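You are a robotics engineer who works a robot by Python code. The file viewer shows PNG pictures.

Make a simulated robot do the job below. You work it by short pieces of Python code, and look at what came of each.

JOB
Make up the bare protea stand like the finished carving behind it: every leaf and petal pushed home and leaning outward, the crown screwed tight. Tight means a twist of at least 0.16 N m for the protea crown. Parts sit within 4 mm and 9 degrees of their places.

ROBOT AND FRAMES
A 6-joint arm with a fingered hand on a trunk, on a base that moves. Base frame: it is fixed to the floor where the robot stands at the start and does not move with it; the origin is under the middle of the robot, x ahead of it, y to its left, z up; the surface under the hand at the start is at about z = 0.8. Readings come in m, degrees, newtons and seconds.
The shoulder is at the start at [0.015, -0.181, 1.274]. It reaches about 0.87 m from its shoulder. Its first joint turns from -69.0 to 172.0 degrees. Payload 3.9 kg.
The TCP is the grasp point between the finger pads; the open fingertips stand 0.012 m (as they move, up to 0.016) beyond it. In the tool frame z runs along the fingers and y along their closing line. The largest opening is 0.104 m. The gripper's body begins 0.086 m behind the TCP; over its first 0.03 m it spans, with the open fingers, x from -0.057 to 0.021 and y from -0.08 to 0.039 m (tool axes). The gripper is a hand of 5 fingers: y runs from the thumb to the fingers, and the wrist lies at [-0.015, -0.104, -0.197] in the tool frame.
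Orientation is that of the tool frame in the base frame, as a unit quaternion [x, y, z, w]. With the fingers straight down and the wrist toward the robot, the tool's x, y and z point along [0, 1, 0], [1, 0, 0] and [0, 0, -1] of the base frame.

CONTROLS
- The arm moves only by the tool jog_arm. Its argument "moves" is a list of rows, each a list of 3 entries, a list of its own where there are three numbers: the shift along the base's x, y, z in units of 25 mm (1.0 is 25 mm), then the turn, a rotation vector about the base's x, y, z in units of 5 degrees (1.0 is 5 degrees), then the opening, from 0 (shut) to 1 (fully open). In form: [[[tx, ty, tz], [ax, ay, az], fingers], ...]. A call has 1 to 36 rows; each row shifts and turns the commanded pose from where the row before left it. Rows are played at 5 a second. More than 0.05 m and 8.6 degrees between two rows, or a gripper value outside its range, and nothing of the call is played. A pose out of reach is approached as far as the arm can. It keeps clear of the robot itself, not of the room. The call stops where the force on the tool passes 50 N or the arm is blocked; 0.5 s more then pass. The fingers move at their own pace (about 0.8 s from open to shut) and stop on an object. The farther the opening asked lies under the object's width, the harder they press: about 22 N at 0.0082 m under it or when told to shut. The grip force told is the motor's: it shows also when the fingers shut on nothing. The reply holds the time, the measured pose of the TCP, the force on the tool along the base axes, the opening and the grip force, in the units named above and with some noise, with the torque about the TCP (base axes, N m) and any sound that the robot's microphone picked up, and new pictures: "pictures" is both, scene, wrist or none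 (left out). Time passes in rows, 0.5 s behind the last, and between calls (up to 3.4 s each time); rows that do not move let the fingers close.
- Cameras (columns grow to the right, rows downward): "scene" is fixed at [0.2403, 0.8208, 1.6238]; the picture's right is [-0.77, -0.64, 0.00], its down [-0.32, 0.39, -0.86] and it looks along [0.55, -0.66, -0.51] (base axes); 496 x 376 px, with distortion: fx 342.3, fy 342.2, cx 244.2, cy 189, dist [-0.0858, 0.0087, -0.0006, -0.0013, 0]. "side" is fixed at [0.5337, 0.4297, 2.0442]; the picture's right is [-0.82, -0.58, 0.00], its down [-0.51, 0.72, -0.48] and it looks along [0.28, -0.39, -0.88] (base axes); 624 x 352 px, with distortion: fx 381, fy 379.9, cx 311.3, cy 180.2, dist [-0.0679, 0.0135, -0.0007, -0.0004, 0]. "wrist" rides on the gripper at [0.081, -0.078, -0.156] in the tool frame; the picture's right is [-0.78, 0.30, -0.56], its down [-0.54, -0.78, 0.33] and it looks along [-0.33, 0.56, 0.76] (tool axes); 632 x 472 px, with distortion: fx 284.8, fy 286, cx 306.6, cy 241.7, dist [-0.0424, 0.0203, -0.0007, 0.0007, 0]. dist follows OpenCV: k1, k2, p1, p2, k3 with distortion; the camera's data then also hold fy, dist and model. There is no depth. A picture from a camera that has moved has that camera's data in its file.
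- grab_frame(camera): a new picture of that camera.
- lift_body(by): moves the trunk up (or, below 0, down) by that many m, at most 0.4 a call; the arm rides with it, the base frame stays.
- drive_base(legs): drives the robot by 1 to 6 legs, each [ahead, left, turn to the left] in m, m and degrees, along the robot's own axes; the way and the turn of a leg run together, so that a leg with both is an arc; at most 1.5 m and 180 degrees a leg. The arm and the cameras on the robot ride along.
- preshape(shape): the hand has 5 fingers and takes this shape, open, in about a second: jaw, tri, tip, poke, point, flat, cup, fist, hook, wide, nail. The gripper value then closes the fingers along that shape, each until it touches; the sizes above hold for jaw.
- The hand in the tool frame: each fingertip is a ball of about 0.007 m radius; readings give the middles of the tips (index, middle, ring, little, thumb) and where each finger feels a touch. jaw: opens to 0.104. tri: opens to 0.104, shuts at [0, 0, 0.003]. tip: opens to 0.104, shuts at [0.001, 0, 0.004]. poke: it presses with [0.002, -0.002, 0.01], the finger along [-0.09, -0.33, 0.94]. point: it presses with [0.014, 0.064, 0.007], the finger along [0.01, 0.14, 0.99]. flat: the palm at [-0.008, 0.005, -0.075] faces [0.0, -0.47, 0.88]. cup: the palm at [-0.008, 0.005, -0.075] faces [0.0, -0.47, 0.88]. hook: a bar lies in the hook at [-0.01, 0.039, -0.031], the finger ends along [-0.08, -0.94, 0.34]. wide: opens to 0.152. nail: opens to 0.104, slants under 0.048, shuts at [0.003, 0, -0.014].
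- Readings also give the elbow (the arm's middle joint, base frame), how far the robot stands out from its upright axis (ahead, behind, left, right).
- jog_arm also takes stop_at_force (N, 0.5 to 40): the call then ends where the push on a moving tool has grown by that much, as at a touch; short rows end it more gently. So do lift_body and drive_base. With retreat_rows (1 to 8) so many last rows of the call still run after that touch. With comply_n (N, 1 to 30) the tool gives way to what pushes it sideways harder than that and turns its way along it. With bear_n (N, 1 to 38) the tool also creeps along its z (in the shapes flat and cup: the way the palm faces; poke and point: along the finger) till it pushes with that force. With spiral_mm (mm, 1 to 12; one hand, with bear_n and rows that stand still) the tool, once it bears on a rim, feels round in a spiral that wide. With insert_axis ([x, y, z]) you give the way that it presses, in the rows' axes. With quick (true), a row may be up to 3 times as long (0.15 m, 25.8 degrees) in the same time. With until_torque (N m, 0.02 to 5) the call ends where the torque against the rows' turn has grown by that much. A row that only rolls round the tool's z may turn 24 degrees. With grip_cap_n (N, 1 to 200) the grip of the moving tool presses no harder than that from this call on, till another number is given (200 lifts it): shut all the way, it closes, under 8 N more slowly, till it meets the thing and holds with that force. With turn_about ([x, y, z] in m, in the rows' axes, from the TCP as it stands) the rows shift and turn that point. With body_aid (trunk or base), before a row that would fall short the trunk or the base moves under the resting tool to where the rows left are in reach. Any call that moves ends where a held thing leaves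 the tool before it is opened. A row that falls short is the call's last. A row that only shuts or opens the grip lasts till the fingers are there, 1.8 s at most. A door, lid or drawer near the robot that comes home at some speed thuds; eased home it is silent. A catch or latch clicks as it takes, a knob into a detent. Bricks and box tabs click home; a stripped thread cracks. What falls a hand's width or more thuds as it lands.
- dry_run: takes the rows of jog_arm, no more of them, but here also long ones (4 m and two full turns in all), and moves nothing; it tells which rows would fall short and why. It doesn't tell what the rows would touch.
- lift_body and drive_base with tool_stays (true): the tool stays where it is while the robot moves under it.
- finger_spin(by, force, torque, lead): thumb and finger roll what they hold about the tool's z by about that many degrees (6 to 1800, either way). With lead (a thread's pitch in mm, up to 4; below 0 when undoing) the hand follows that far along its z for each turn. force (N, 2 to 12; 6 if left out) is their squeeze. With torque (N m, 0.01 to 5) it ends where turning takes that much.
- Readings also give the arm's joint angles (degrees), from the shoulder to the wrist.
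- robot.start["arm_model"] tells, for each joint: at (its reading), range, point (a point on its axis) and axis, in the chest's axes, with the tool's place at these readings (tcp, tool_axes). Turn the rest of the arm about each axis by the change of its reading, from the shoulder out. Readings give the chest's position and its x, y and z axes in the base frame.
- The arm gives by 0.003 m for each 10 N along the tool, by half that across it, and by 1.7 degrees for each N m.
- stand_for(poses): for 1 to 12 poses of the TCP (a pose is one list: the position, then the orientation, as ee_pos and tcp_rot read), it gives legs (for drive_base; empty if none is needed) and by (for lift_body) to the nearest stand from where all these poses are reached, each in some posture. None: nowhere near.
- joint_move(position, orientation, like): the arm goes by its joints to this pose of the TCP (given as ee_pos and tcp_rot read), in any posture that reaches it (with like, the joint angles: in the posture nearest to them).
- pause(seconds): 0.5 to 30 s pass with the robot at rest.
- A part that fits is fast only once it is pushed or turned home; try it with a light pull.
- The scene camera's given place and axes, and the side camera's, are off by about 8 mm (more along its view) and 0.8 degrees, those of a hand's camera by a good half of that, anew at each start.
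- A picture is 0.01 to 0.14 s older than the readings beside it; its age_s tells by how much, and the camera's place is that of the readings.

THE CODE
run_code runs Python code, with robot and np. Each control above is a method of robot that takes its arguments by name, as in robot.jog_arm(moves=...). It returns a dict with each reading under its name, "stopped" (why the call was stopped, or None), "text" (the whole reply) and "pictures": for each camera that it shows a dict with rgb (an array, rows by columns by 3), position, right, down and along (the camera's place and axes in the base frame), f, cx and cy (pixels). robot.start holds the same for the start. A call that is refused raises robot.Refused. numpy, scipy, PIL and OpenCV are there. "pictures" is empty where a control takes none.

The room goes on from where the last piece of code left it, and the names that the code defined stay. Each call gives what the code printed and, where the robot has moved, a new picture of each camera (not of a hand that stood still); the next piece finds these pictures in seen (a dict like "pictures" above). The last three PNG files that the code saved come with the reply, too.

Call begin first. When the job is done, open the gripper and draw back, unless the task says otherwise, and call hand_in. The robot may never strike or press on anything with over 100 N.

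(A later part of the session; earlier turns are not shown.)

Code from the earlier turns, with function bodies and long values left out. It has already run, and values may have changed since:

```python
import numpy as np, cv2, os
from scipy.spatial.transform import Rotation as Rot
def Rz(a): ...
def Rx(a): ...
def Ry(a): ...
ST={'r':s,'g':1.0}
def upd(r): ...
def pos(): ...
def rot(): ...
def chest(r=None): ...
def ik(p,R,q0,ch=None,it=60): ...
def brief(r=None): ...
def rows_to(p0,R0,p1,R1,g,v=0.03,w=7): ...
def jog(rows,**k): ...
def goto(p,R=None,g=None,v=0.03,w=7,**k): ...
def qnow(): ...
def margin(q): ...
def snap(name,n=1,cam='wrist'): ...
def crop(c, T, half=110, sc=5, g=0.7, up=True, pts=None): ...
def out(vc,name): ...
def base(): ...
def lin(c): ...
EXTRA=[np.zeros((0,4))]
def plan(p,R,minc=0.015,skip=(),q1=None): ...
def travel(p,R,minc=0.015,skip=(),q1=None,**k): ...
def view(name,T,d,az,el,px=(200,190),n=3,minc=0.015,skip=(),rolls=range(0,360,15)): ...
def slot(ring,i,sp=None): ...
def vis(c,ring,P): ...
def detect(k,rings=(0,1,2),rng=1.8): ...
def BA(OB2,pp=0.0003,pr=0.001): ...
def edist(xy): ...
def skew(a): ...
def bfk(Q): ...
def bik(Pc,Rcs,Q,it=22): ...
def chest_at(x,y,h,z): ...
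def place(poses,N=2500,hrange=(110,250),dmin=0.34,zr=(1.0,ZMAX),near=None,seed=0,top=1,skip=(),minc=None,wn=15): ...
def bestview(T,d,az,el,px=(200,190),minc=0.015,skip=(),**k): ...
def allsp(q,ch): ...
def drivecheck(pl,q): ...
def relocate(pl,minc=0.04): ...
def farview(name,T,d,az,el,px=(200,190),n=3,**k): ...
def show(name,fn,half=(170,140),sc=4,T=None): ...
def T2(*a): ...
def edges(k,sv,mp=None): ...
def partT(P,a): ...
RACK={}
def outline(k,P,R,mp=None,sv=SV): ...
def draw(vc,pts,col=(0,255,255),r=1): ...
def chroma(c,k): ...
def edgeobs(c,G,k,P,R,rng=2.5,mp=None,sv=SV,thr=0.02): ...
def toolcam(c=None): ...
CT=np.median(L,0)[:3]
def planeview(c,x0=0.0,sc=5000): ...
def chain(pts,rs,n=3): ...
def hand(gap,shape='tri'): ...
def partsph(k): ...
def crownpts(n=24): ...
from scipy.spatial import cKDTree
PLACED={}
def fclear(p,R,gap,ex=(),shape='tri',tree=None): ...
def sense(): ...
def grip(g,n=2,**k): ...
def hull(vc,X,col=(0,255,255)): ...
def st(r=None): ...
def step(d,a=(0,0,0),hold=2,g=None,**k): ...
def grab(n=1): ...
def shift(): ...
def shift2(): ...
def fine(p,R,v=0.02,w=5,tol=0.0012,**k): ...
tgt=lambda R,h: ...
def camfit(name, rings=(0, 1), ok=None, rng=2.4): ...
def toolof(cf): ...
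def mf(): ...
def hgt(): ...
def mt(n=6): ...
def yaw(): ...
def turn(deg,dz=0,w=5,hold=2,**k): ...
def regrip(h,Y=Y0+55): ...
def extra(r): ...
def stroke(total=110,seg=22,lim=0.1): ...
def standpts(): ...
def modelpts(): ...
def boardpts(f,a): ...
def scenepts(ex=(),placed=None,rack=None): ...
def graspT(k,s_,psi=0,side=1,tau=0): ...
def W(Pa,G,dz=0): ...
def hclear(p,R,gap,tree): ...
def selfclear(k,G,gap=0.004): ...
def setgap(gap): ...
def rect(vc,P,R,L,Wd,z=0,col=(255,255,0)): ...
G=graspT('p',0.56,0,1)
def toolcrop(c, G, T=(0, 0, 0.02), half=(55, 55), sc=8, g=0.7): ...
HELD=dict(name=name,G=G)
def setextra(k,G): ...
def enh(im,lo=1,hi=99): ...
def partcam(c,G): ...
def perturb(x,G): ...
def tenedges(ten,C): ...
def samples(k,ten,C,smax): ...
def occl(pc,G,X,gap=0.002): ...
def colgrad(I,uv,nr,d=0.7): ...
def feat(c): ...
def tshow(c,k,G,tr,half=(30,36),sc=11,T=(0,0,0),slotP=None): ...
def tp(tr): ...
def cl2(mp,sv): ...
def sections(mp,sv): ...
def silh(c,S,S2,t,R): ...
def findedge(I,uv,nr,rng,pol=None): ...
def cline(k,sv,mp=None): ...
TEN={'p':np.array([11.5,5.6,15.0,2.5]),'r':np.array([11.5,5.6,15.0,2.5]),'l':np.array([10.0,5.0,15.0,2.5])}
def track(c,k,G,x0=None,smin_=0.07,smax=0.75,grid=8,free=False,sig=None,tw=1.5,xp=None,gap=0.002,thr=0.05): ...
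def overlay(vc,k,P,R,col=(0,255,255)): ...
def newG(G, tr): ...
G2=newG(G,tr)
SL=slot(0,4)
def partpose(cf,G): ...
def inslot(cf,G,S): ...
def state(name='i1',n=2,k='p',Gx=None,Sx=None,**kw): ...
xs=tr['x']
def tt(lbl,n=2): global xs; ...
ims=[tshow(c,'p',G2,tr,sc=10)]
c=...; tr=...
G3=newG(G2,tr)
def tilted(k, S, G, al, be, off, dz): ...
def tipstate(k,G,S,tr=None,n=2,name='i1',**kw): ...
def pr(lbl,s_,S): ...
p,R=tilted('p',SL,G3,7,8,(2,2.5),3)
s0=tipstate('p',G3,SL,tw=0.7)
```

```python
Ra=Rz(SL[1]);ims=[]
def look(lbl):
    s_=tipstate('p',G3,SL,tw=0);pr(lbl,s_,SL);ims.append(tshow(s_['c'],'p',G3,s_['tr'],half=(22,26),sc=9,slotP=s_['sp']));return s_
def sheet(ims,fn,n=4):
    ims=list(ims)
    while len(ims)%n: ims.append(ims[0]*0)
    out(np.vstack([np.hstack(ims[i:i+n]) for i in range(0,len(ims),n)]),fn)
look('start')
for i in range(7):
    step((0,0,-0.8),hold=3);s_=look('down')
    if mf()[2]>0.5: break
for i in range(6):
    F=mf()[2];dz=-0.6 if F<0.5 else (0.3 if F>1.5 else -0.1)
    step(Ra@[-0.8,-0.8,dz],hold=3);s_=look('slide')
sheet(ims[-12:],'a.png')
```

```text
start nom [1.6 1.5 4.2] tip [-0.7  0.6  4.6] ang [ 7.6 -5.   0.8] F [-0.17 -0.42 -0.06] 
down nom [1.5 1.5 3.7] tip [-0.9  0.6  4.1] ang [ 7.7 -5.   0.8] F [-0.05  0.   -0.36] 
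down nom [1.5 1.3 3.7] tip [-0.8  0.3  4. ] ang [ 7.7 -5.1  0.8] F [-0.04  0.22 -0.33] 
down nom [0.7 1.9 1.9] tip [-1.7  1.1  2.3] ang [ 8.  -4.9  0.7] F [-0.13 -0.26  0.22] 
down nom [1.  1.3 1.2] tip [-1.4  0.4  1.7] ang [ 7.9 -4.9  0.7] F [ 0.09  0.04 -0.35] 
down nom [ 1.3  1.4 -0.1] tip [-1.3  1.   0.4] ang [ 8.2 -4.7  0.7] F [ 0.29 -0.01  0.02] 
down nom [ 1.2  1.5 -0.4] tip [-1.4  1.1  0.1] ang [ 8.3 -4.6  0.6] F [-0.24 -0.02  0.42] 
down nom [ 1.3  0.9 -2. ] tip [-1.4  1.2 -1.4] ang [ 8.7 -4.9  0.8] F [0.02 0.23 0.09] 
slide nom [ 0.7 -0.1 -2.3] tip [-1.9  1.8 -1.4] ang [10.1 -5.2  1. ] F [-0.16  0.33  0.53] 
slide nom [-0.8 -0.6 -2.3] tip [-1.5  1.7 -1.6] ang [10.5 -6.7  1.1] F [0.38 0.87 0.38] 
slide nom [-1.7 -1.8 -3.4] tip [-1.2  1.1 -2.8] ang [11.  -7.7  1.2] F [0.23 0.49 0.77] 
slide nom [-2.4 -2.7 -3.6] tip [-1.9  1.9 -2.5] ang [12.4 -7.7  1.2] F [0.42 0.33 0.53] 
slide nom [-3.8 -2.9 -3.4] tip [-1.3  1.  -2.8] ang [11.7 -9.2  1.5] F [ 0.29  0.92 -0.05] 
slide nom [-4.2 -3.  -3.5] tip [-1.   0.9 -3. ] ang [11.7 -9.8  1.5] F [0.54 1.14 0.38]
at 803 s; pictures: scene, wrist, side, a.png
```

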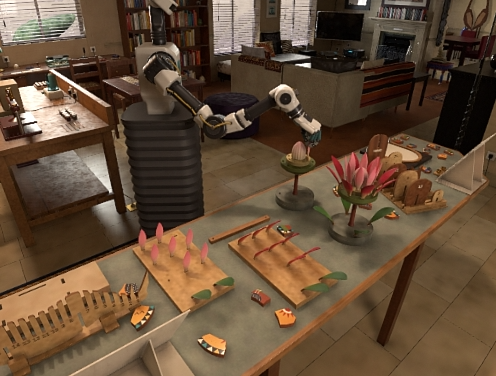

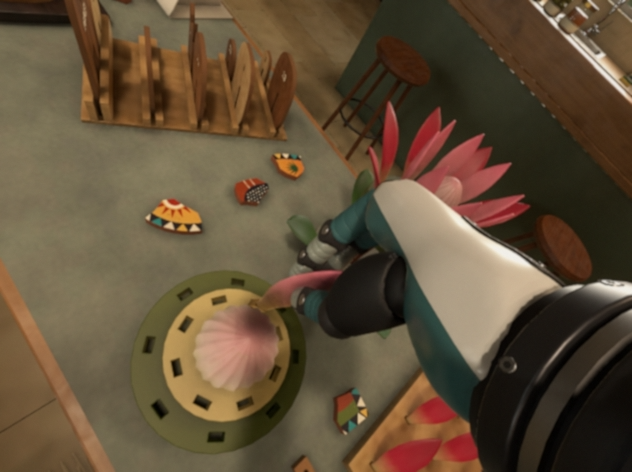

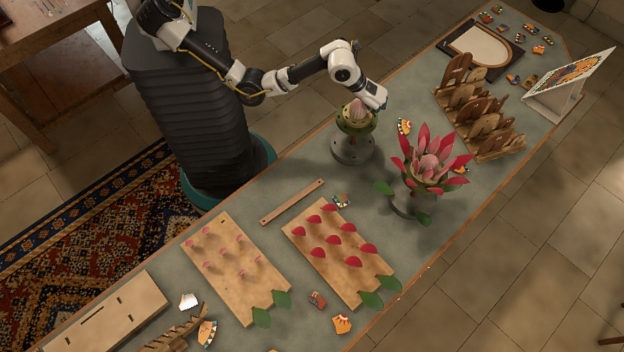

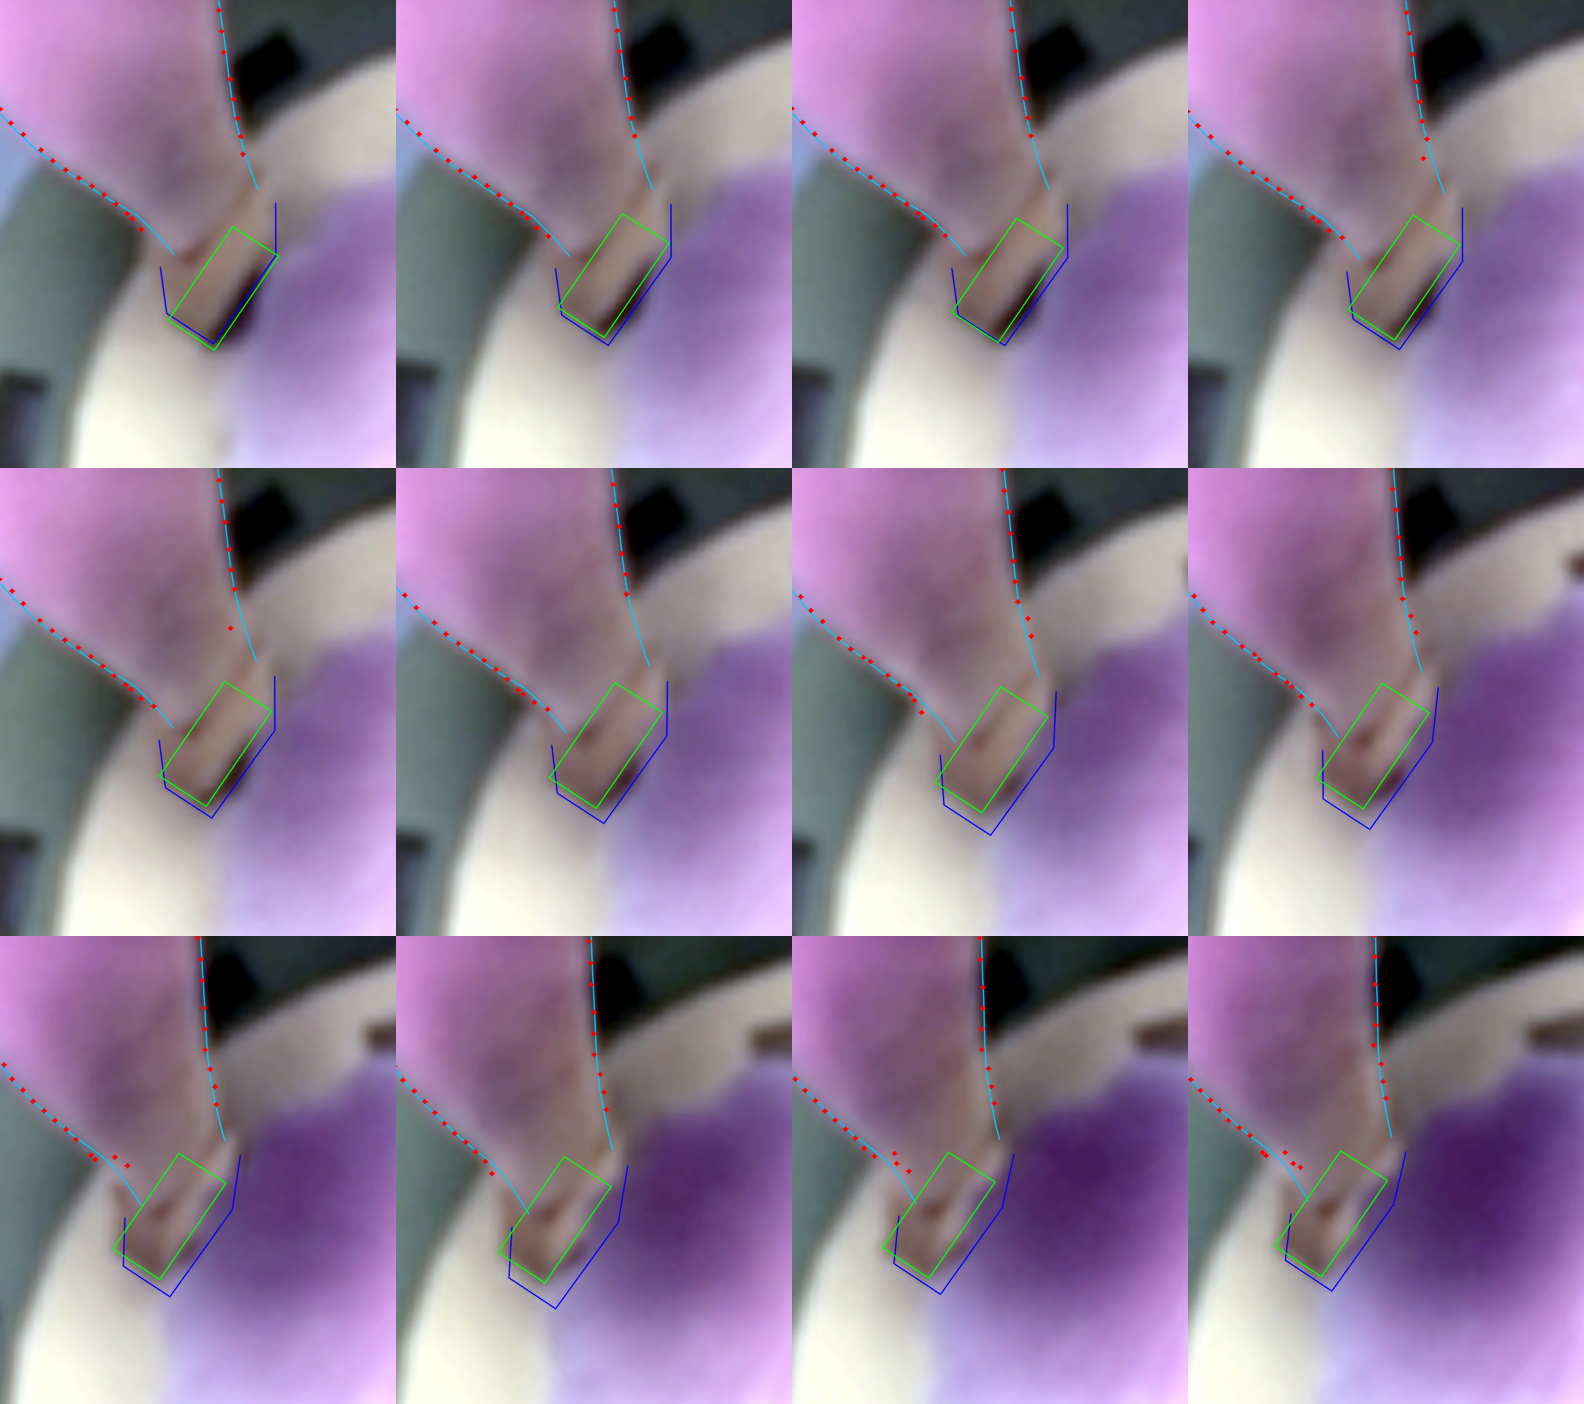

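```python
ims=[]
def rel(p1,R1,hold=3,**k):
    return jog(rows_to(pos(),rot(),p1,R1,ST['g'],0.004,2)+[[[0,0,0],[0,0,0],ST['g']]]*hold,**k)
for t in (0.33,0.66,1.0):
    rel(*tilted('p',SL,G3,7*(1-t),8*(1-t),(-3*(1-t)+0.5*t,-2.5*(1-t)),-4.6-0.6*t));look('upright')
for i in range(14):
    step((0,0,-1.3),hold=3);s_=look('push')
    if mf()[2]>4: break
sheet(ims[-12:],'a.png')
```

```text
upright nom [-1.9 -2.4 -5.1] tip [-1.6  2.3 -4.2] ang [ 9.8 -5.   0.6] F [0.   0.68 1.31] 
upright nom [-2.6 -0.7 -5.4] tip [-1.4  1.4 -5.4] ang [ 5.1 -3.2  1.1] F [0.12 0.28 0.81] 
upright nom [ 0.5  0.4 -5.9] tip [-1.4  0.8 -5.3] ang [ 1.1  1.5 -0.1] F [-0.45  0.24 -0.43] 
push nom [ 0.8 -0.3 -7.2] tip [-1.6  1.  -6.4] ang [ 1.8  1.9 -0.1] F [-0.45 -0.02  0.1 ] 
push nom [ 1.2 -0.  -8.4] tip [-1.6  0.8 -7.6] ang [ 1.5  2.1 -0.1] F [-0.41  0.12  0.11] 
push nom [-0.1 -0.4 -9.5] tip [-1.8  1.  -8.9] ang [ 1.9  1.3 -0.1] F [-0.15  0.12  0.28] 
push nom [  0.8   0.  -10.9] tip [ -1.7   0.7 -10.2] ang [ 1.3  1.8 -0.1] F [-0.47 -0.1  -0.1 ] 
push nom [  0.5   0.1 -11.8] tip [ -1.8   0.7 -11.1] ang [1.2 1.7 0. ] F [-0.06 -0.18  0.81] 
push nom [  1.    0.3 -12.4] tip [ -1.6   0.4 -11.8] ang [ 0.8  1.8 -0.1] F [-0.39 -0.29  1.74] 
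push nom [  1.3   0.5 -12.8] tip [ -1.9   0.7 -11.9] ang [ 0.9  2.3 -0.1] F [-0.91  0.21  3.59] 
push nom [  1.5   0.7 -13.2] tip [ -1.7   0.5 -12.4] ang [ 0.5  2.3 -0.1] F [-2.35 -0.43  5.5 ]
at 814 s; pictures: scene, wrist, side, a.png
```

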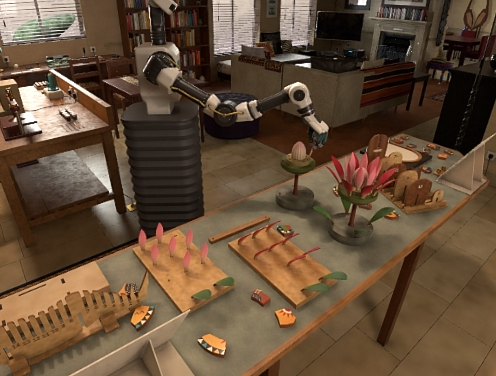

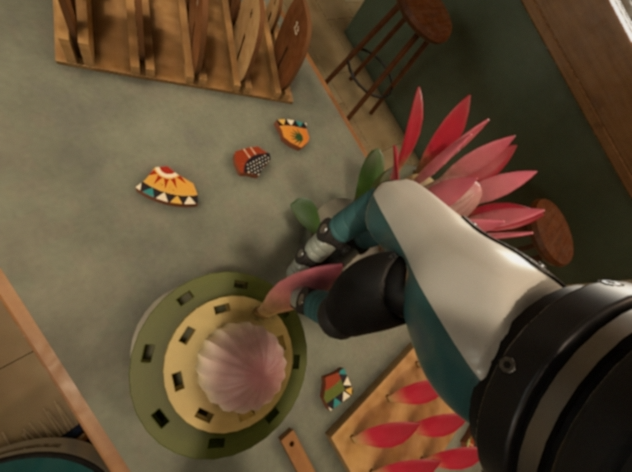

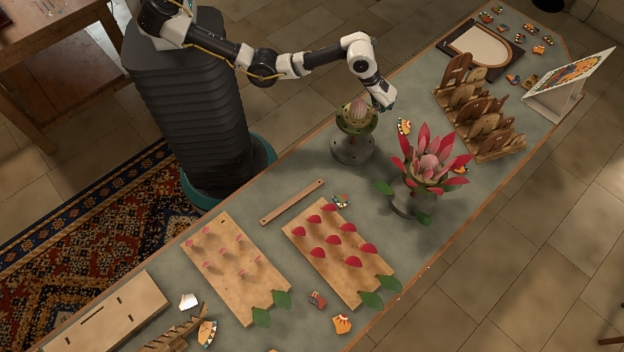

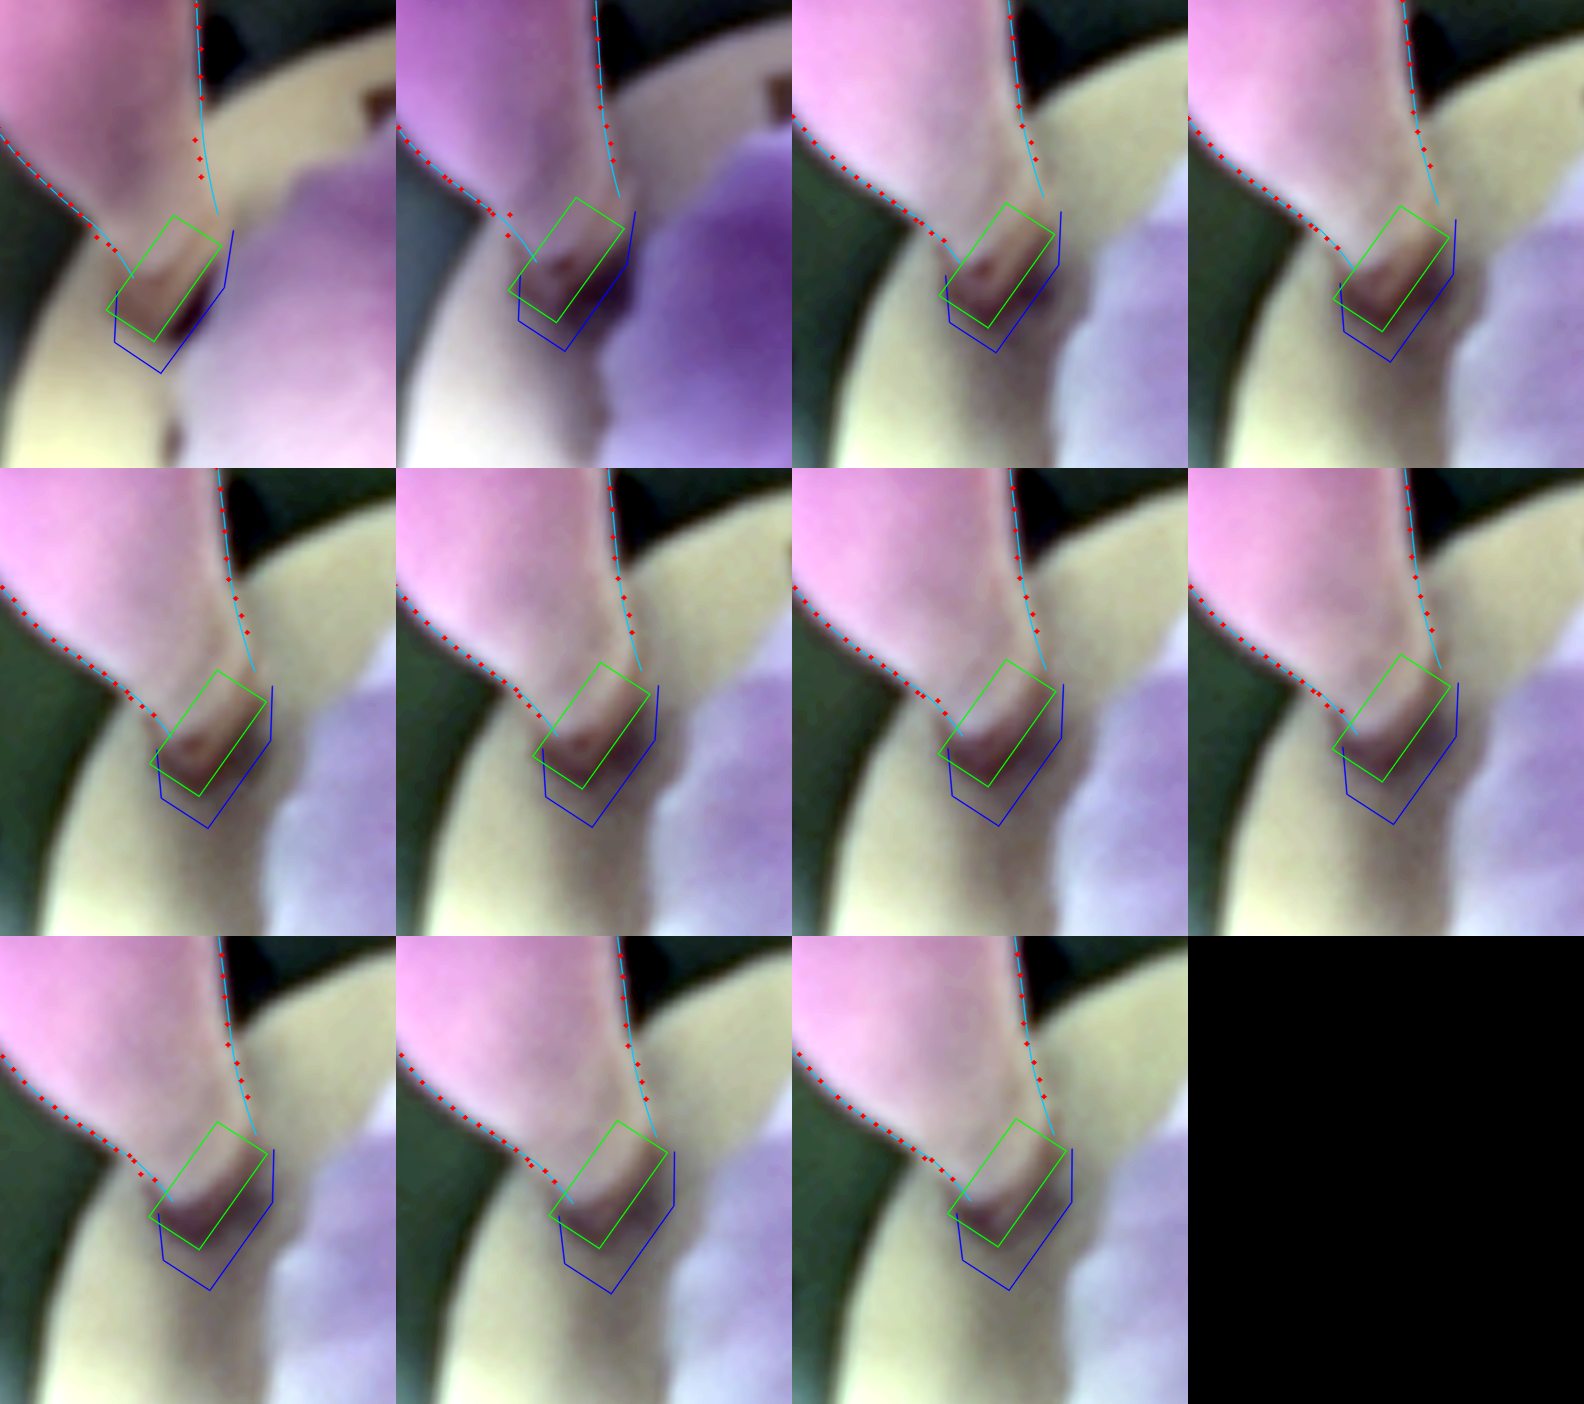

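```python
ims=[]
for i in range(10):
    F=Ra.T@mf();lat=np.clip((F[:2]-[0.12*F[2],0])*0.5,-1,1)
    step(Ra@np.r_[lat,-0.9],hold=3);s_=look('push');print('   ',ST['r']['touch'])
    if mf()[2]>13: break
```

```text
push nom [  1.3   0.8 -13.1] tip [ -2.    0.8 -12.2] ang [ 0.8  2.4 -0.2] F [-0.65 -0.34  5.78] 
    [[0.0073, 0.0018, 0.0036], [-0.0085, 0.0014, 0.002], None, None, [-0.0009, -0.0033, 0.0031]]
push nom [ -0.4   0.5 -16.6] tip [ -1.3   0.1 -16.5] ang [ 0.4  0.5 -0.1] F [ 0.01 -0.    3.09] 
    [[0.0078, 0.0023, 0.004], [-0.0081, 0.001, 0.0021], None, None, [-0.0015, -0.0034, 0.003]]
push nom [ -0.3  -0.3 -16.8] tip [ -1.5   0.6 -16.5] ang [ 0.8  0.7 -0.2] F [0.33 0.02 4.24] 
    [[0.0097, 0.0024, 0.0032], [-0.0072, 0.0011, 0.0028], None, None, [-0.0002, -0.0022, 0.0034]]
push nom [ -0.   -0.  -16.9] tip [ -1.7   0.7 -16.5] ang [ 0.7  1.  -0.3] F [0.88 0.09 6.24] 
    [[0.0077, 0.0019, 0.004], [-0.0064, 0.0015, 0.0022], None, None, [0.0005, -0.003, 0.0032]]
push nom [  0.1  -0.5 -17.2] tip [ -1.5   0.4 -16.8] ang [ 0.4  1.1 -0.4] F [0.38 0.06 7.62] 
    [[0.0086, 0.0019, 0.0036], [-0.0061, 0.0011, 0.0045], None, None, [0.0005, -0.0031, 0.0028]]
push nom [  0.2  -0.4 -17.4] tip [ -1.4   0.2 -17.1] ang [ 0.1  1.  -0.5] F [ 0.44 -0.32  9.2 ] 
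    [[0.0089, 0.0016, 0.004], [-0.0064, 0.0008, 0.0035], None, None, [-0.0006, -0.0024, 0.0027]]
push nom [  0.2  -0.3 -17.4] tip [ -1.7   0.5 -16.9] ang [ 0.3  1.3 -0.5] F [ 0.38 -0.9   9.08] 
    [[0.0077, 0.0019, 0.0035], [-0.0063, 0.001, 0.0043], None, None, [-0.0003, -0.0029, 0.0039]]
push nom [  0.5  -0.4 -17.7] tip [ -1.8   0.5 -17.1] ang [ 0.5  1.6 -0.5] F [-0.33 -0.31 11.95] 
    [[0.0087, 0.002, 0.0037], [-0.0057, 0.0011, 0.0036], None, None, [-0.0001, -0.0028, 0.0022]]
push nom [  0.4  -0.8 -17.7] tip [ -1.7   0.5 -17.1] ang [ 0.8  1.4 -0.5] F [ 0.41  0.3  12.21] 
    [[0.0075, 0.0017, 0.0039], [-0.0062, 0.0006, 0.0045], None, None, [-0.0001, -0.0026, 0.0032]]
push nom [  0.4  -0.8 -17.8] tip [ -1.4   0.2 -17.3] ang [ 0.5  0.9 -0.5] F [ 1.43 -0.08 13.35] 
    [[0.0082, 0.0034, 0.0039], [-0.006, 0.0006, 0.0039], None, None, [0.0, -0.0037, 0.003]]
at 823 s; pictures: scene, wrist, side
```

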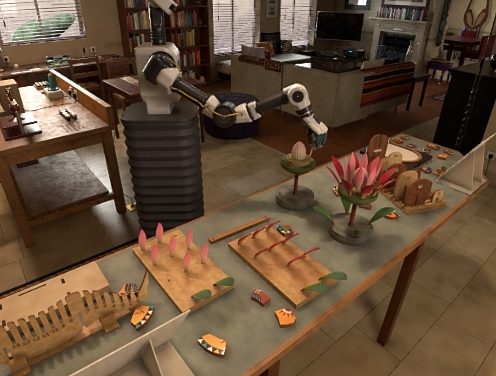

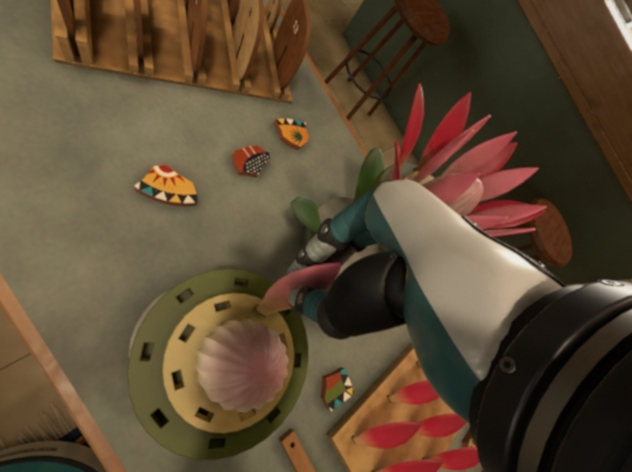

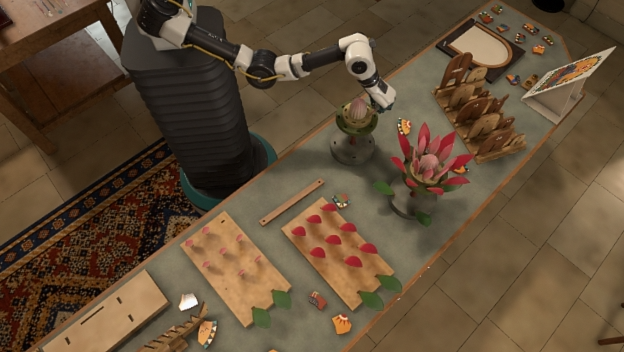

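```python
step((0,0,4),hold=3);look('relax')
for i in range(6):
    step((0,0,0.9),hold=3);s_=look('pull')
    if mf()[2]<-1.5: break
step((0,0,-1.2),hold=3);look('back')
grip(0.13,3);print(mf())
R=rot();goto(pos()-0.065*R[:,2],v=0.012,stop_at_force=4);goto(pos()+[0,0,0.03]);brief()
PLACED['p0']=SL;EXTRA[0]=np.zeros((0,4))
upd(robot.pause(seconds=0.5));snap('d0',3);cf,o,e=camfit('d0');vc=crop(cf,SL[0]+[0,0,0.04],80,6);overlay(vc,'p',SL[0],Rz(SL[1]));out(vc,'a.png')
```

```text
relax nom [ -0.9  -0.9 -17.1] tip [ -1.4   0.4 -16.9] ang [ 0.7  0.2 -0.4] F [ 1.54 -0.35  7.64] 
pull nom [ -1.   -0.6 -17. ] tip [ -1.7   0.9 -16.6] ang [ 1.   0.6 -0.4] F [1.44 0.06 6.41] 
pull nom [ -1.1  -0.4 -16.9] tip [ -1.3   0.3 -16.7] ang [ 0.6  0.2 -0.2] F [ 0.93 -0.37  4.55] 
pull nom [ -1.5   0.1 -16.7] tip [ -1.4   0.5 -16.6] ang [ 0.9  0.2 -0.1] F [0.83 0.49 3.6 ] 
pull nom [ -2.   -0.  -16.5] tip [ -1.2   0.4 -16.5] ang [ 0.9 -0.3 -0.1] F [0.48 0.12 1.66] 
pull nom [ -1.6   0.2 -16.5] tip [ -1.1   0.3 -16.5] ang [ 0.7 -0.2 -0. ] F [ 0.62 -0.02  1.2 ] 
pull nom [ -2.    0.2 -15.9] tip [ -1.    0.6 -16.1] ang [ 0.9 -0.6 -0. ] F [0.16 0.06 0.12] 
back nom [ -1.5   0.3 -16.7] tip [ -1.3   0.9 -16.5] ang [ 1.2  0.1 -0.1] F [ 0.23 -0.41  1.76] 
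[-0.03  0.07  0.84]
t 836.2 p [ 0.8203 -0.3445  1.173 ] F [0.4, 0.2, -0.1] T [0.01, -0.01, 0.03] gap 0.0135 gf 0.0 q [63.8, 14.3, 0.0, 60.2, 3.2, -95.9, 15.0]
at 837 s; pictures: scene, wrist, side, a.png
```

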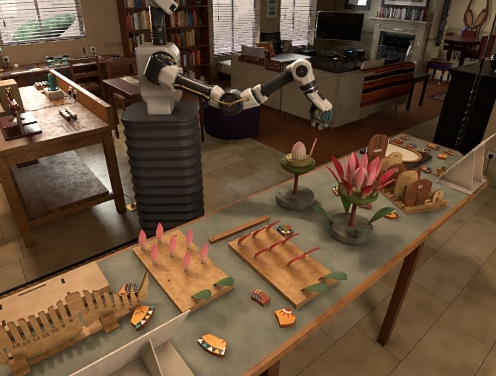

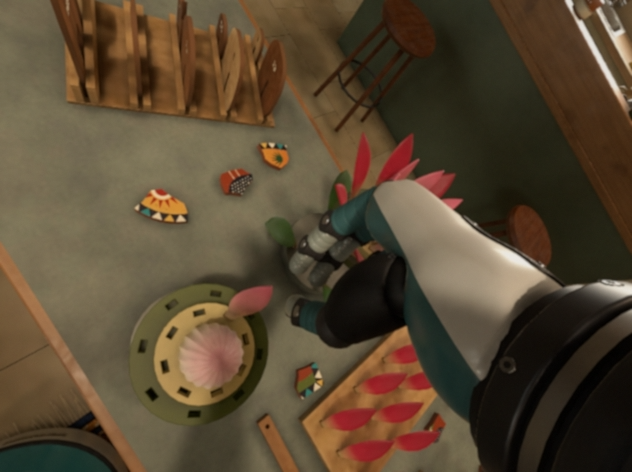

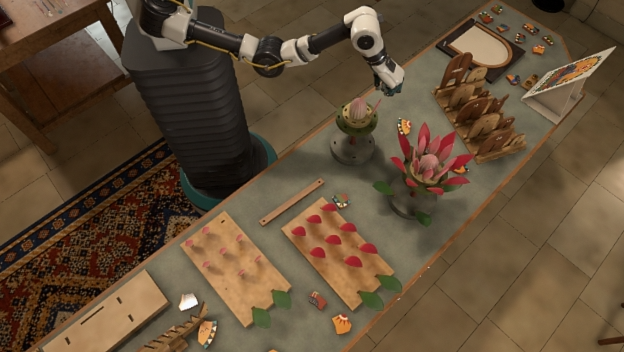

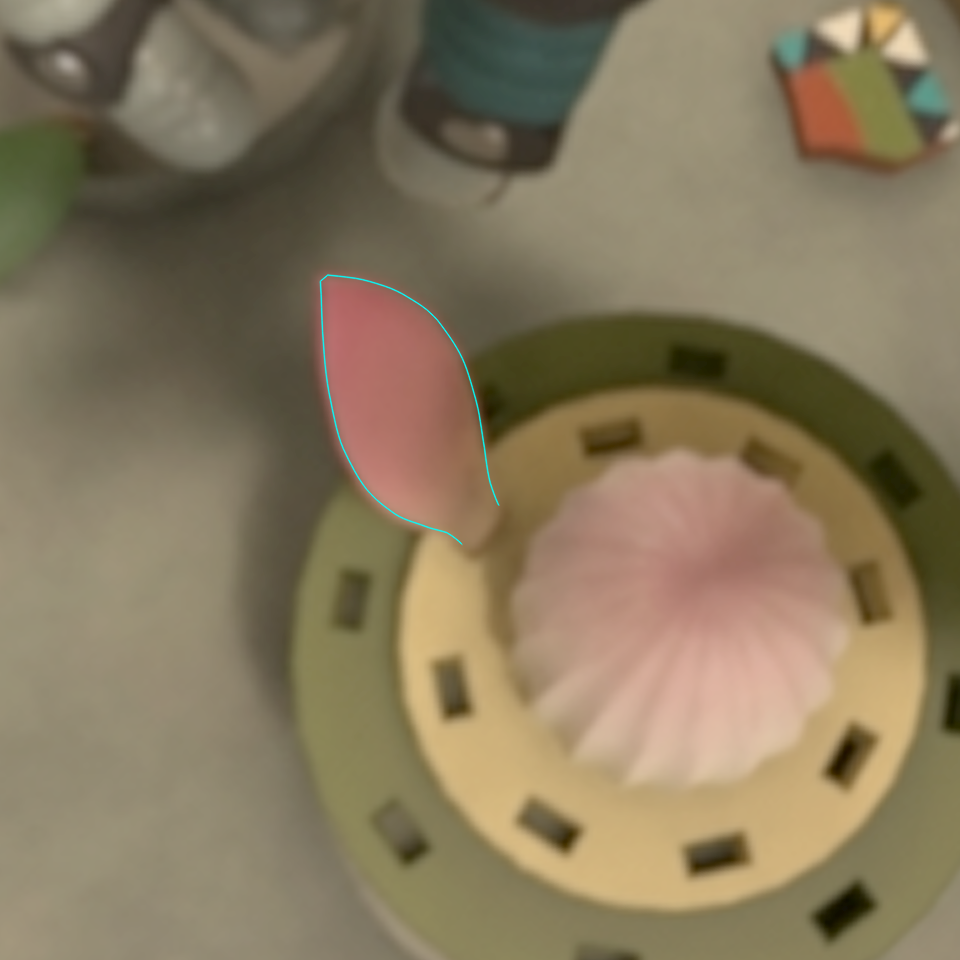

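```python
TEN['p']=np.array([11.5,5.8,16.3,2.5])
def grasp(k,s_,psi=0,side=1): return graspT(k,s_,psi,side,TAU)
Gt=graspT('p',0.56,0,1,4.5);print(np.degrees(Rot.from_matrix(Gt[1]@G[1].T).as_rotvec()),np.degrees(Rot.from_matrix(G3[1]@G[1].T).as_rotvec()),(G3[0]-G[0])*1000)
TAU=4.5 if np.degrees(Rot.from_matrix(Gt[1]@G[1].T).as_rotvec())[1]<0 else -4.5;print(TAU)
def insposes(k,S,G,al,be):
    return [tilted(k,S,G,al,be,(2,2*np.sign(be)),35),tilted(k,S,G,al,be,(-3,-3*np.sign(be)),-3),tilted(k,S,G,0,0,(0,0),-17)]
def insclear(k,S,G,al,be,tree,gap=0.014):
    ps=insposes(k,S,G,al,be);p,R=ps[2]
    return min([hclear(*x,0.003,tree) for x in ps+[tilted(k,S,G,al,be,(2,2*np.sign(be)),10)]]+[hclear(p-d*R[:,2],R,gap,tree) for d in (0,0.015,0.03,0.05)])
def pickclear(name,G,tree,gap=0.018):
    p,R=W(RACK[name],G);return min([hclear(p-d*R[:,2],R,gap,tree) for d in (0,0.015,0.03,0.05,0.07)]+[hclear(p+[0,0,d],R,0.003,tree) for d in (0.015,0.03,0.05)])
def sh(pl): return None if pl is None else (round(pl['S'],1),np.round([pl[k] for k in 'xyhz'],2).tolist())
tN=cKDTree(scenepts(rack={}));tA=cKDTree(scenepts(rack={},placed={f'p{i}':slot(0,i) for i in range(1,8)}));tR=cKDTree(scenepts(['p2']))
for side in (1,-1):
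  for psi in (-40,-20,0,20,40):
    Gx=grasp('p',0.58,psi,side);p,R=W(RACK['p2'],Gx)
    print(side,psi,'cl none/all',[round(insclear('p',slot(0,0),Gx,7,be,t)*1000) for t in (tN,tA) for be in (8,-8)],'rack',round(pickclear('p2',Gx,tR)*1000),sh(place([(p-0.07*R[:,2],R),(p,R),(p+[0,0,0.05],R)],N=4000,hrange=(80,280),wn=2)))
    for i in (7,0,1): print('     ',i,[sh(place(insposes('p',slot(0,i),Gx,7,be),N=4000,hrange=(80,280),wn=2)) for be in (8,-8)])
```

```text
[0.     3.5111 0.    ] [ 3.4914 -5.5536  2.8717] [ 2.2195 -2.5055 -0.4808]
-4.5
1 -40 cl none/all [16, 16, -6, -6] rack 2 (np.float64(22.0), [1.73, 0.11, 221.8, 1.34])
      7 [(np.float64(14.0), [1.47, -0.26, 221.8, 1.34]), (np.float64(22.0), [1.51, 0.03, 237.65, 1.34])]
      0 [None, (np.float64(2.2), [1.41, -0.28, 221.8, 1.34])]
      1 [None, None]
1 -20 cl none/all [16, 16, 3, 2] rack 28 (np.float64(22.0), [1.8, 0.14, 221.8, 1.34])
      7 [(np.float64(3.7), [1.54, -0.12, 246.94, 1.34]), (np.float64(11.9), [1.51, 0.03, 237.65, 1.34])]
      0 [None, None]
      1 [None, None]
1 0 cl none/all [16, 16, 0, 2] rack 35 (np.float64(22.0), [1.71, 0.25, 221.8, 1.34])
      7 [None, None]
      0 [None, None]
      1 [(np.float64(10.7), [1.28, -0.95, 158.47, 1.34]), (np.float64(3.2), [1.3, -0.86, 154.08, 1.34])]
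1 20 cl none/all [16, 16, -1, 1] rack 36 (np.float64(22.0), [1.71, 0.34, 221.8, 1.34])
      7 [None, None]
      0 [(np.float64(6.0), [1.26, -1.07, 172.02, 1.34]), None]
      1 [(np.float64(20.0), [1.32, -0.95, 161.15, 1.34]), (np.float64(17.7), [1.32, -0.95, 161.15, 1.34])]
1 40 cl none/all [16, 16, -6, -9] rack 38 (np.float64(22.0), [1.69, 0.4, 221.8, 1.34])
      7 [None, None]
      0 [(np.float64(18.7), [1.24, -1.08, 161.07, 1.34]), (np.float64(8.5), [1.26, -1.06, 172.02, 1.34])]
      1 [(np.float64(22.0), [1.59, -0.73, 191.77, 1.34]), (np.float64(22.0), [1.44, -0.91, 174.46, 1.34])]
-1 -40 cl none/all [13, 13, -8, -8] rack -9 None
      7 [(np.float64(22.0), [1.63, -0.29, 221.8, 1.34]), (np.float64(22.0), [1.62, -0.29, 221.8, 1.34])]
      0 [(np.float64(19.0), [1.55, -0.19, 221.8, 1.35]), (np.float64(18.4), [1.55, -0.19, 221.8, 1.35])]
      1 [(np.float64(22.0), [1.54, -0.14, 221.8, 1.34]), (np.float64(22.0), [1.5, -0.11, 221.8, 1.34])]
-1 -20 cl none/all [15, 15, -8, -8] rack -5 None
      7 [(np.float64(22.0), [1.65, -0.31, 221.8, 1.34]), (np.float64(22.0), [1.62, -0.33, 221.8, 1.34])]
      0 [(np.float64(19.2), [1.55, -0.19, 221.8, 1.35]), (np.float64(18.0), [1.55, -0.19, 221.8, 1.35])]
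      1 [(np.float64(22.0), [1.54, -0.15, 221.8, 1.34]), (np.float64(22.0), [1.55, -0.14, 221.8, 1.34])]
-1 0 cl none/all [17, 17, -2, -2] rack 14 (np.float64(3.0), [1.63, 0.5, 254.82, 1.34])
      7 [(np.float64(22.0), [1.7, -0.39, 221.8, 1.34]), (np.float64(22.0), [1.7, -0.37, 221.8, 1.34])]
      0 [(np.float64(22.0), [1.64, -0.25, 221.8, 1.34]), (np.float64(22.0), [1.58, -0.24, 221.8, 1.34])]
      1 [(np.float64(19.7), [1.55, -0.19, 221.8, 1.35]), (np.float64(19.7), [1.55, -0.19, 221.8, 1.35])]
-1 20 cl none/all [15, 15, 8, 8] rack 28 (np.float64(8.5), [1.62, 0.52, 244.95, 1.34])
      7 [(np.float64(22.0), [1.69, -0.47, 221.8, 1.34]), (np.float64(22.0), [1.71, -0.4, 221.8, 1.34])]
      0 [(np.float64(22.0), [1.63, -0.34, 221.8, 1.34]), (np.float64(22.0), [1.63, -0.29, 221.8, 1.34])]
      1 [(np.float64(19.3), [1.55, -0.19, 221.8, 1.35]), (np.float64(20.4), [1.55, -0.19, 221.8, 1.35])]
-1 40 cl none/all [13, 13, -9, -9] rack 39 None
      7 [(np.float64(20.7), [1.67, -0.59, 221.8, 1.34]), (np.float64(21.2), [1.7, -0.59, 221.8, 1.34])]
      0 [(np.float64(22.0), [1.62, -0.37, 221.8, 1.34]), (np.float64(22.0), [1.63, -0.36, 221.8, 1.34])]
      1 [(np.float64(22.0), [1.62, -0.25, 221.8, 1.34]), (np.float64(20.9), [1.55, -0.19, 221.8, 1.35])]
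at 837 s; pictures: none, as the robot has not moved
```

```python
def viewclear(k,S,G,al,be,tree):
    p,R=tilted(k,S,G,al,be,(2,2*np.sign(be)),4);C=p+R@CT;Rp=R@G[1].T;P=p-Rp@G[0];m=9
    for s_ in (0.12,0.25,0.4):
        for X in edges(k,np.array([s_])):
            X=Rp@X[0]+P;pts=X+np.linspace(0.06,0.9,40)[:,None]*(C-X);m=min(m,tree.query(pts)[0].min())
    return m
def options(k,S,placed,name,ss=(0.58,),psis=(-40,-20,0,20,40),sides=(1,),al=7,bes=(8,-8),rack=None,top=4,minc=0.002,N=2500):
    tS=cKDTree(scenepts(placed=placed,rack={}));tR=cKDTree(scenepts([name],placed={},rack=rack));o=[]
    for side in sides:
      for s_ in ss:
        for psi in psis:
            Gx=graspT(k,s_,psi,side,TAU);cp=pickclear(name,Gx,tR)
            if cp<0.004 or selfclear(k,Gx)<0.002: continue
            plp=0
            for be in bes:
                ci=insclear(k,S,Gx,al,be,tS)
                if ci<minc: continue
                if plp==0:
                    p,R=W(RACK[name],Gx);plp=place([(p-0.07*R[:,2],R),(p,R),(p+[0,0,0.05],R)],N=N,hrange=(90,280),wn=2)
                if plp is None: break
                pli=place(insposes(k,S,Gx,al,be),N=N,hrange=(90,280),wn=2)
                if pli is None: continue
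                vcl=viewclear(k,S,Gx,al,be,tS)
                o.append((min(ci*1000,12)+min(cp*1000,12)*0.5+0.4*min(pli['S'],15)+0.4*min(plp['S'],15)+0.5*min(vcl*1000,6)-abs(psi)*0.03,dict(side=side,s=s_,psi=psi,be=be,ci=round(ci*1000),cp=round(cp*1000),vc=round(vcl*1000),Si=round(pli['S']),Sp=round(plp['S']))))
    o.sort(key=lambda t:-t[0]);return [(round(float(a),1),b) for a,b in o[:top]]
pl_=dict(PLACED)
for i in (3,2,1,0,7,6,5):
    print(i);
    for x in options('p',slot(0,i),pl_,'p2',ss=(0.58,0.66),sides=(1,-1) if i in(0,7,5) else (1,),top=3): print('   ',x)
    pl_[f'p{i+10}']=slot(0,i)
```

```text
3
    (33.0, {'side': 1, 's': 0.66, 'psi': 0, 'be': 8, 'ci': 19, 'cp': 37, 'vc': 16, 'Si': 19, 'Sp': 22})
    (32.9, {'side': 1, 's': 0.58, 'psi': 0, 'be': 8, 'ci': 16, 'cp': 35, 'vc': 15, 'Si': 15, 'Sp': 22})
    (32.4, {'side': 1, 's': 0.58, 'psi': 20, 'be': 8, 'ci': 16, 'cp': 36, 'vc': 16, 'Si': 22, 'Sp': 22})
2
    (33.0, {'side': 1, 's': 0.58, 'psi': 0, 'be': 8, 'ci': 16, 'cp': 35, 'vc': 15, 'Si': 18, 'Sp': 22})
    (33.0, {'side': 1, 's': 0.66, 'psi': 0, 'be': 8, 'ci': 19, 'cp': 37, 'vc': 16, 'Si': 18, 'Sp': 22})
    (32.4, {'side': 1, 's': 0.58, 'psi': 20, 'be': 8, 'ci': 16, 'cp': 36, 'vc': 16, 'Si': 22, 'Sp': 22})
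1
    (32.4, {'side': 1, 's': 0.58, 'psi': 20, 'be': 8, 'ci': 16, 'cp': 36, 'vc': 16, 'Si': 22, 'Sp': 22})
    (32.4, {'side': 1, 's': 0.66, 'psi': 20, 'be': 8, 'ci': 20, 'cp': 38, 'vc': 16, 'Si': 21, 'Sp': 22})
    (31.8, {'side': 1, 's': 0.58, 'psi': 40, 'be': 8, 'ci': 16, 'cp': 38, 'vc': 15, 'Si': 22, 'Sp': 22})
0
    (31.7, {'side': 1, 's': 0.58, 'psi': 40, 'be': 8, 'ci': 16, 'cp': 38, 'vc': 15, 'Si': 15, 'Sp': 22})
    (31.4, {'side': 1, 's': 0.66, 'psi': 40, 'be': 8, 'ci': 22, 'cp': 40, 'vc': 15, 'Si': 14, 'Sp': 22})
    (29.7, {'side': -1, 's': 0.66, 'psi': 20, 'be': 8, 'ci': 15, 'cp': 36, 'vc': 25, 'Si': 22, 'Sp': 8})
7
    (29.7, {'side': -1, 's': 0.66, 'psi': 20, 'be': 8, 'ci': 15, 'cp': 36, 'vc': 25, 'Si': 21, 'Sp': 8})
    (28.1, {'side': 1, 's': 0.66, 'psi': -20, 'be': 8, 'ci': 18, 'cp': 32, 'vc': 14, 'Si': 4, 'Sp': 22})
    (27.5, {'side': -1, 's': 0.66, 'psi': 20, 'be': -8, 'ci': 10, 'cp': 36, 'vc': 21, 'Si': 22, 'Sp': 8})
6
    (32.1, {'side': 1, 's': 0.58, 'psi': 0, 'be': 8, 'ci': 16, 'cp': 35, 'vc': 15, 'Si': 13, 'Sp': 22})
    (32.0, {'side': 1, 's': 0.66, 'psi': 0, 'be': 8, 'ci': 19, 'cp': 37, 'vc': 16, 'Si': 12, 'Sp': 22})
    (31.2, {'side': 1, 's': 0.66, 'psi': -20, 'be': 8, 'ci': 18, 'cp': 32, 'vc': 14, 'Si': 12, 'Sp': 22})
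5
    (25.7, {'side': 1, 's': 0.66, 'psi': -20, 'be': 8, 'ci': 5, 'cp': 32, 'vc': 14, 'Si': 22, 'Sp': 22})
    (25.0, {'side': 1, 's': 0.66, 'psi': 20, 'be': -8, 'ci': 5, 'cp': 38, 'vc': 14, 'Si': 17, 'Sp': 22})
    (24.9, {'side': 1, 's': 0.66, 'psi': 0, 'be': -8, 'ci': 4, 'cp': 37, 'vc': 11, 'Si': 19, 'Sp': 22})
at 837 s; pictures: none, as the robot has not moved
```

```python
def goto_pl(poses,via=None,minc=0.004,skip=(),N=5000,wn=6,**k):
    pl=place(poses,N=N,hrange=(90,280),wn=wn,skip=skip,**k)
    if pl is None: raise RuntimeError('no place')
    relocate(pl);print('base',base(),round(chest()[0][2],3),'S',round(pl['S'],1));return pl
def chain_ok(poses,q=None):
    q=qnow() if q is None else q;m=99
    for p,R in poses:
        q,ok=ik(p,R,q);m=min(m,margin(q) if ok else -1)
    return m
def pick(name,G,gap=0.018,back=0.07,up=0.04,lift=0.06,fix_=True):
    global HELD
    k=name[0];pg,Rg=W(RACK[name],G);pre=pg-back*Rg[:,2]
    grip(setgap(gap),1)
    pl=goto_pl([(pre+[0,0,up],Rg),(pg,Rg),(pg+[0,0,lift],Rg)])
    travel(pre+[0,0,up],Rg,minc=0.0);assert chain_ok([(pre,Rg),(pg,Rg),(pg+[0,0,lift],Rg)])>0.5
    fine(pre,Rg,stop_at_force=4);fine(pg,Rg,v=0.012,stop_at_force=4)
    c=snap('pk',2);tr=track(c,k,G,grid=0,tw=0,gap=gap,sig=np.array([2,2,0.7,0.5,0.5,0.7]));print('pre-grasp',end=' ');tp(tr)
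    ims=[tshow(c,k,G,tr,half=(40,55),sc=6,T=G[0]*0.4)]
    d=Rz(RACK[name][1])@np.r_[tr['x'][:2],0]
    if fix_ and 0.8<np.linalg.norm(d)<4 and tr['n']>20: step(d*0.8,hold=2)
    grip(0.08,1);grip(0.0,4);print('grip',ST['r']['grasp_force'],mf(),ST['r'].get('touch'))
    assert sum(t is not None for t in ST['r']['touch'])>=3
    r=goto(pos()+[0,0,0.024],v=0.004,stop_at_force=4)
    if r['stopped']: raise RuntimeError('stuck')
    r=goto(pos()+[0,0,lift-0.024],v=0.012);step((0,0,0),hold=2)
    HELD=dict(name=name,G=G,k=k,rk=RACK.pop(name));setextra(k,G)
    c=snap('pk2',2);tr=track(c,k,G,grid=5,tw=0.7);print('lifted',end=' ');tp(tr);ims.append(tshow(c,k,G,tr,half=(40,55),sc=6,T=G[0]*0.4));print(ST['r'].get('touch'))
    return ims
def bring(S,al=7,be=8,cal=(40,0,30),hi=0.07,skip=()):
    k,G=HELD['k'],HELD['G'];ps=insposes(k,S,G,al,be);pc=tilted(k,S,G,al,be,cal[:2],cal[2]);ph=(pc[0]+[0,0,hi-cal[2]/1000],pc[1])
    pl=goto_pl([ph,pc]+ps,skip=skip)
    travel(*ph,minc=0.003,skip=skip);m=chain_ok([pc]+ps);print('margin',m);assert m>0.5
    fine(*pc,stop_at_force=3);return calib()
SIGB=np.array([0.5,0.5,0.3,2.5,4,0.7])
def calib(grid=7):
    k,G=HELD['k'],HELD['G'];upd(robot.pause(seconds=1));c=snap('cal',2)
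    tr=track(c,k,G,grid=grid,tw=2.0,sig=np.array([1.0,1.0,0.7,2.5,4,1.2]));print('cal',end=' ');tp(tr)
    G2=newG(G,tr);tb=track(c,k,G2,grid=0,tw=0,sig=SIGB);print('bias',end=' ');tp(tb)
    HELD.update(Gc=G2,bias=tb['tip'].copy(),abias=tb['x'][3:].copy());return tshow(c,k,G,tr,half=(40,55),sc=6,T=G[0]*0.25)
G=graspT('p',0.58,0,1,TAU)
ims=pick('p1',G);SL=slot(0,3);ims.append(bring(SL));out(np.hstack(ims),'a.png')
```

```text
base [   1.6037   -0.1943 -177.5   ] 1.35 S 22.0
pre-grasp x [-1.1 -0.5 -0.1 -0.2 -0.   0.2] tip [-1.07 -0.73 -0.05] ten [11.5  5.8 16.3  2.5] 33 0 0.16
grip 21.9 [0.01 0.24 0.18] [[0.0088, 0.0019, 0.0047], [-0.0065, 0.0012, 0.0026], None, None, [0.001, -0.0025, 0.0034]]
lifted x [ 0.9 -0.2  0.3 -1.5 -2.3  1.4] tip [ 4.25 -2.74 -0.25] ten [11.5  5.8 16.3  2.5] 19 5 0.49
[[0.0057, -0.0006, 0.0021], [-0.0089, 0.0052, 0.0044], None, None, [-0.0032, -0.0011, 0.0024]]
Traceback (most recent call last):
  File "code83", line 42, in <module>
    ims=pick('p1',G);SL=slot(0,3);ims.append(bring(SL));out(np.hstack(ims),'a.png')
                                             ~~~~~^^^^
  File "code83", line 32, in bring
    pl=goto_pl([ph,pc]+ps,skip=skip)
  File "code83", line 5, in goto_pl
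    relocate(pl);print('base',base(),round(chest()[0][2],3),'S',round(pl['S'],1));return pl
    ~~~~~~~~^^^^
  File "code35", line 33, in relocate
    if not done: raise RuntimeError('no carry posture')
                 ^^^^^^^^^^^^^^^^^^^^^^^^^^^^^^^^^^^^^^
RuntimeError: no carry posture
at 858 s; pictures: scene, wrist, side
```

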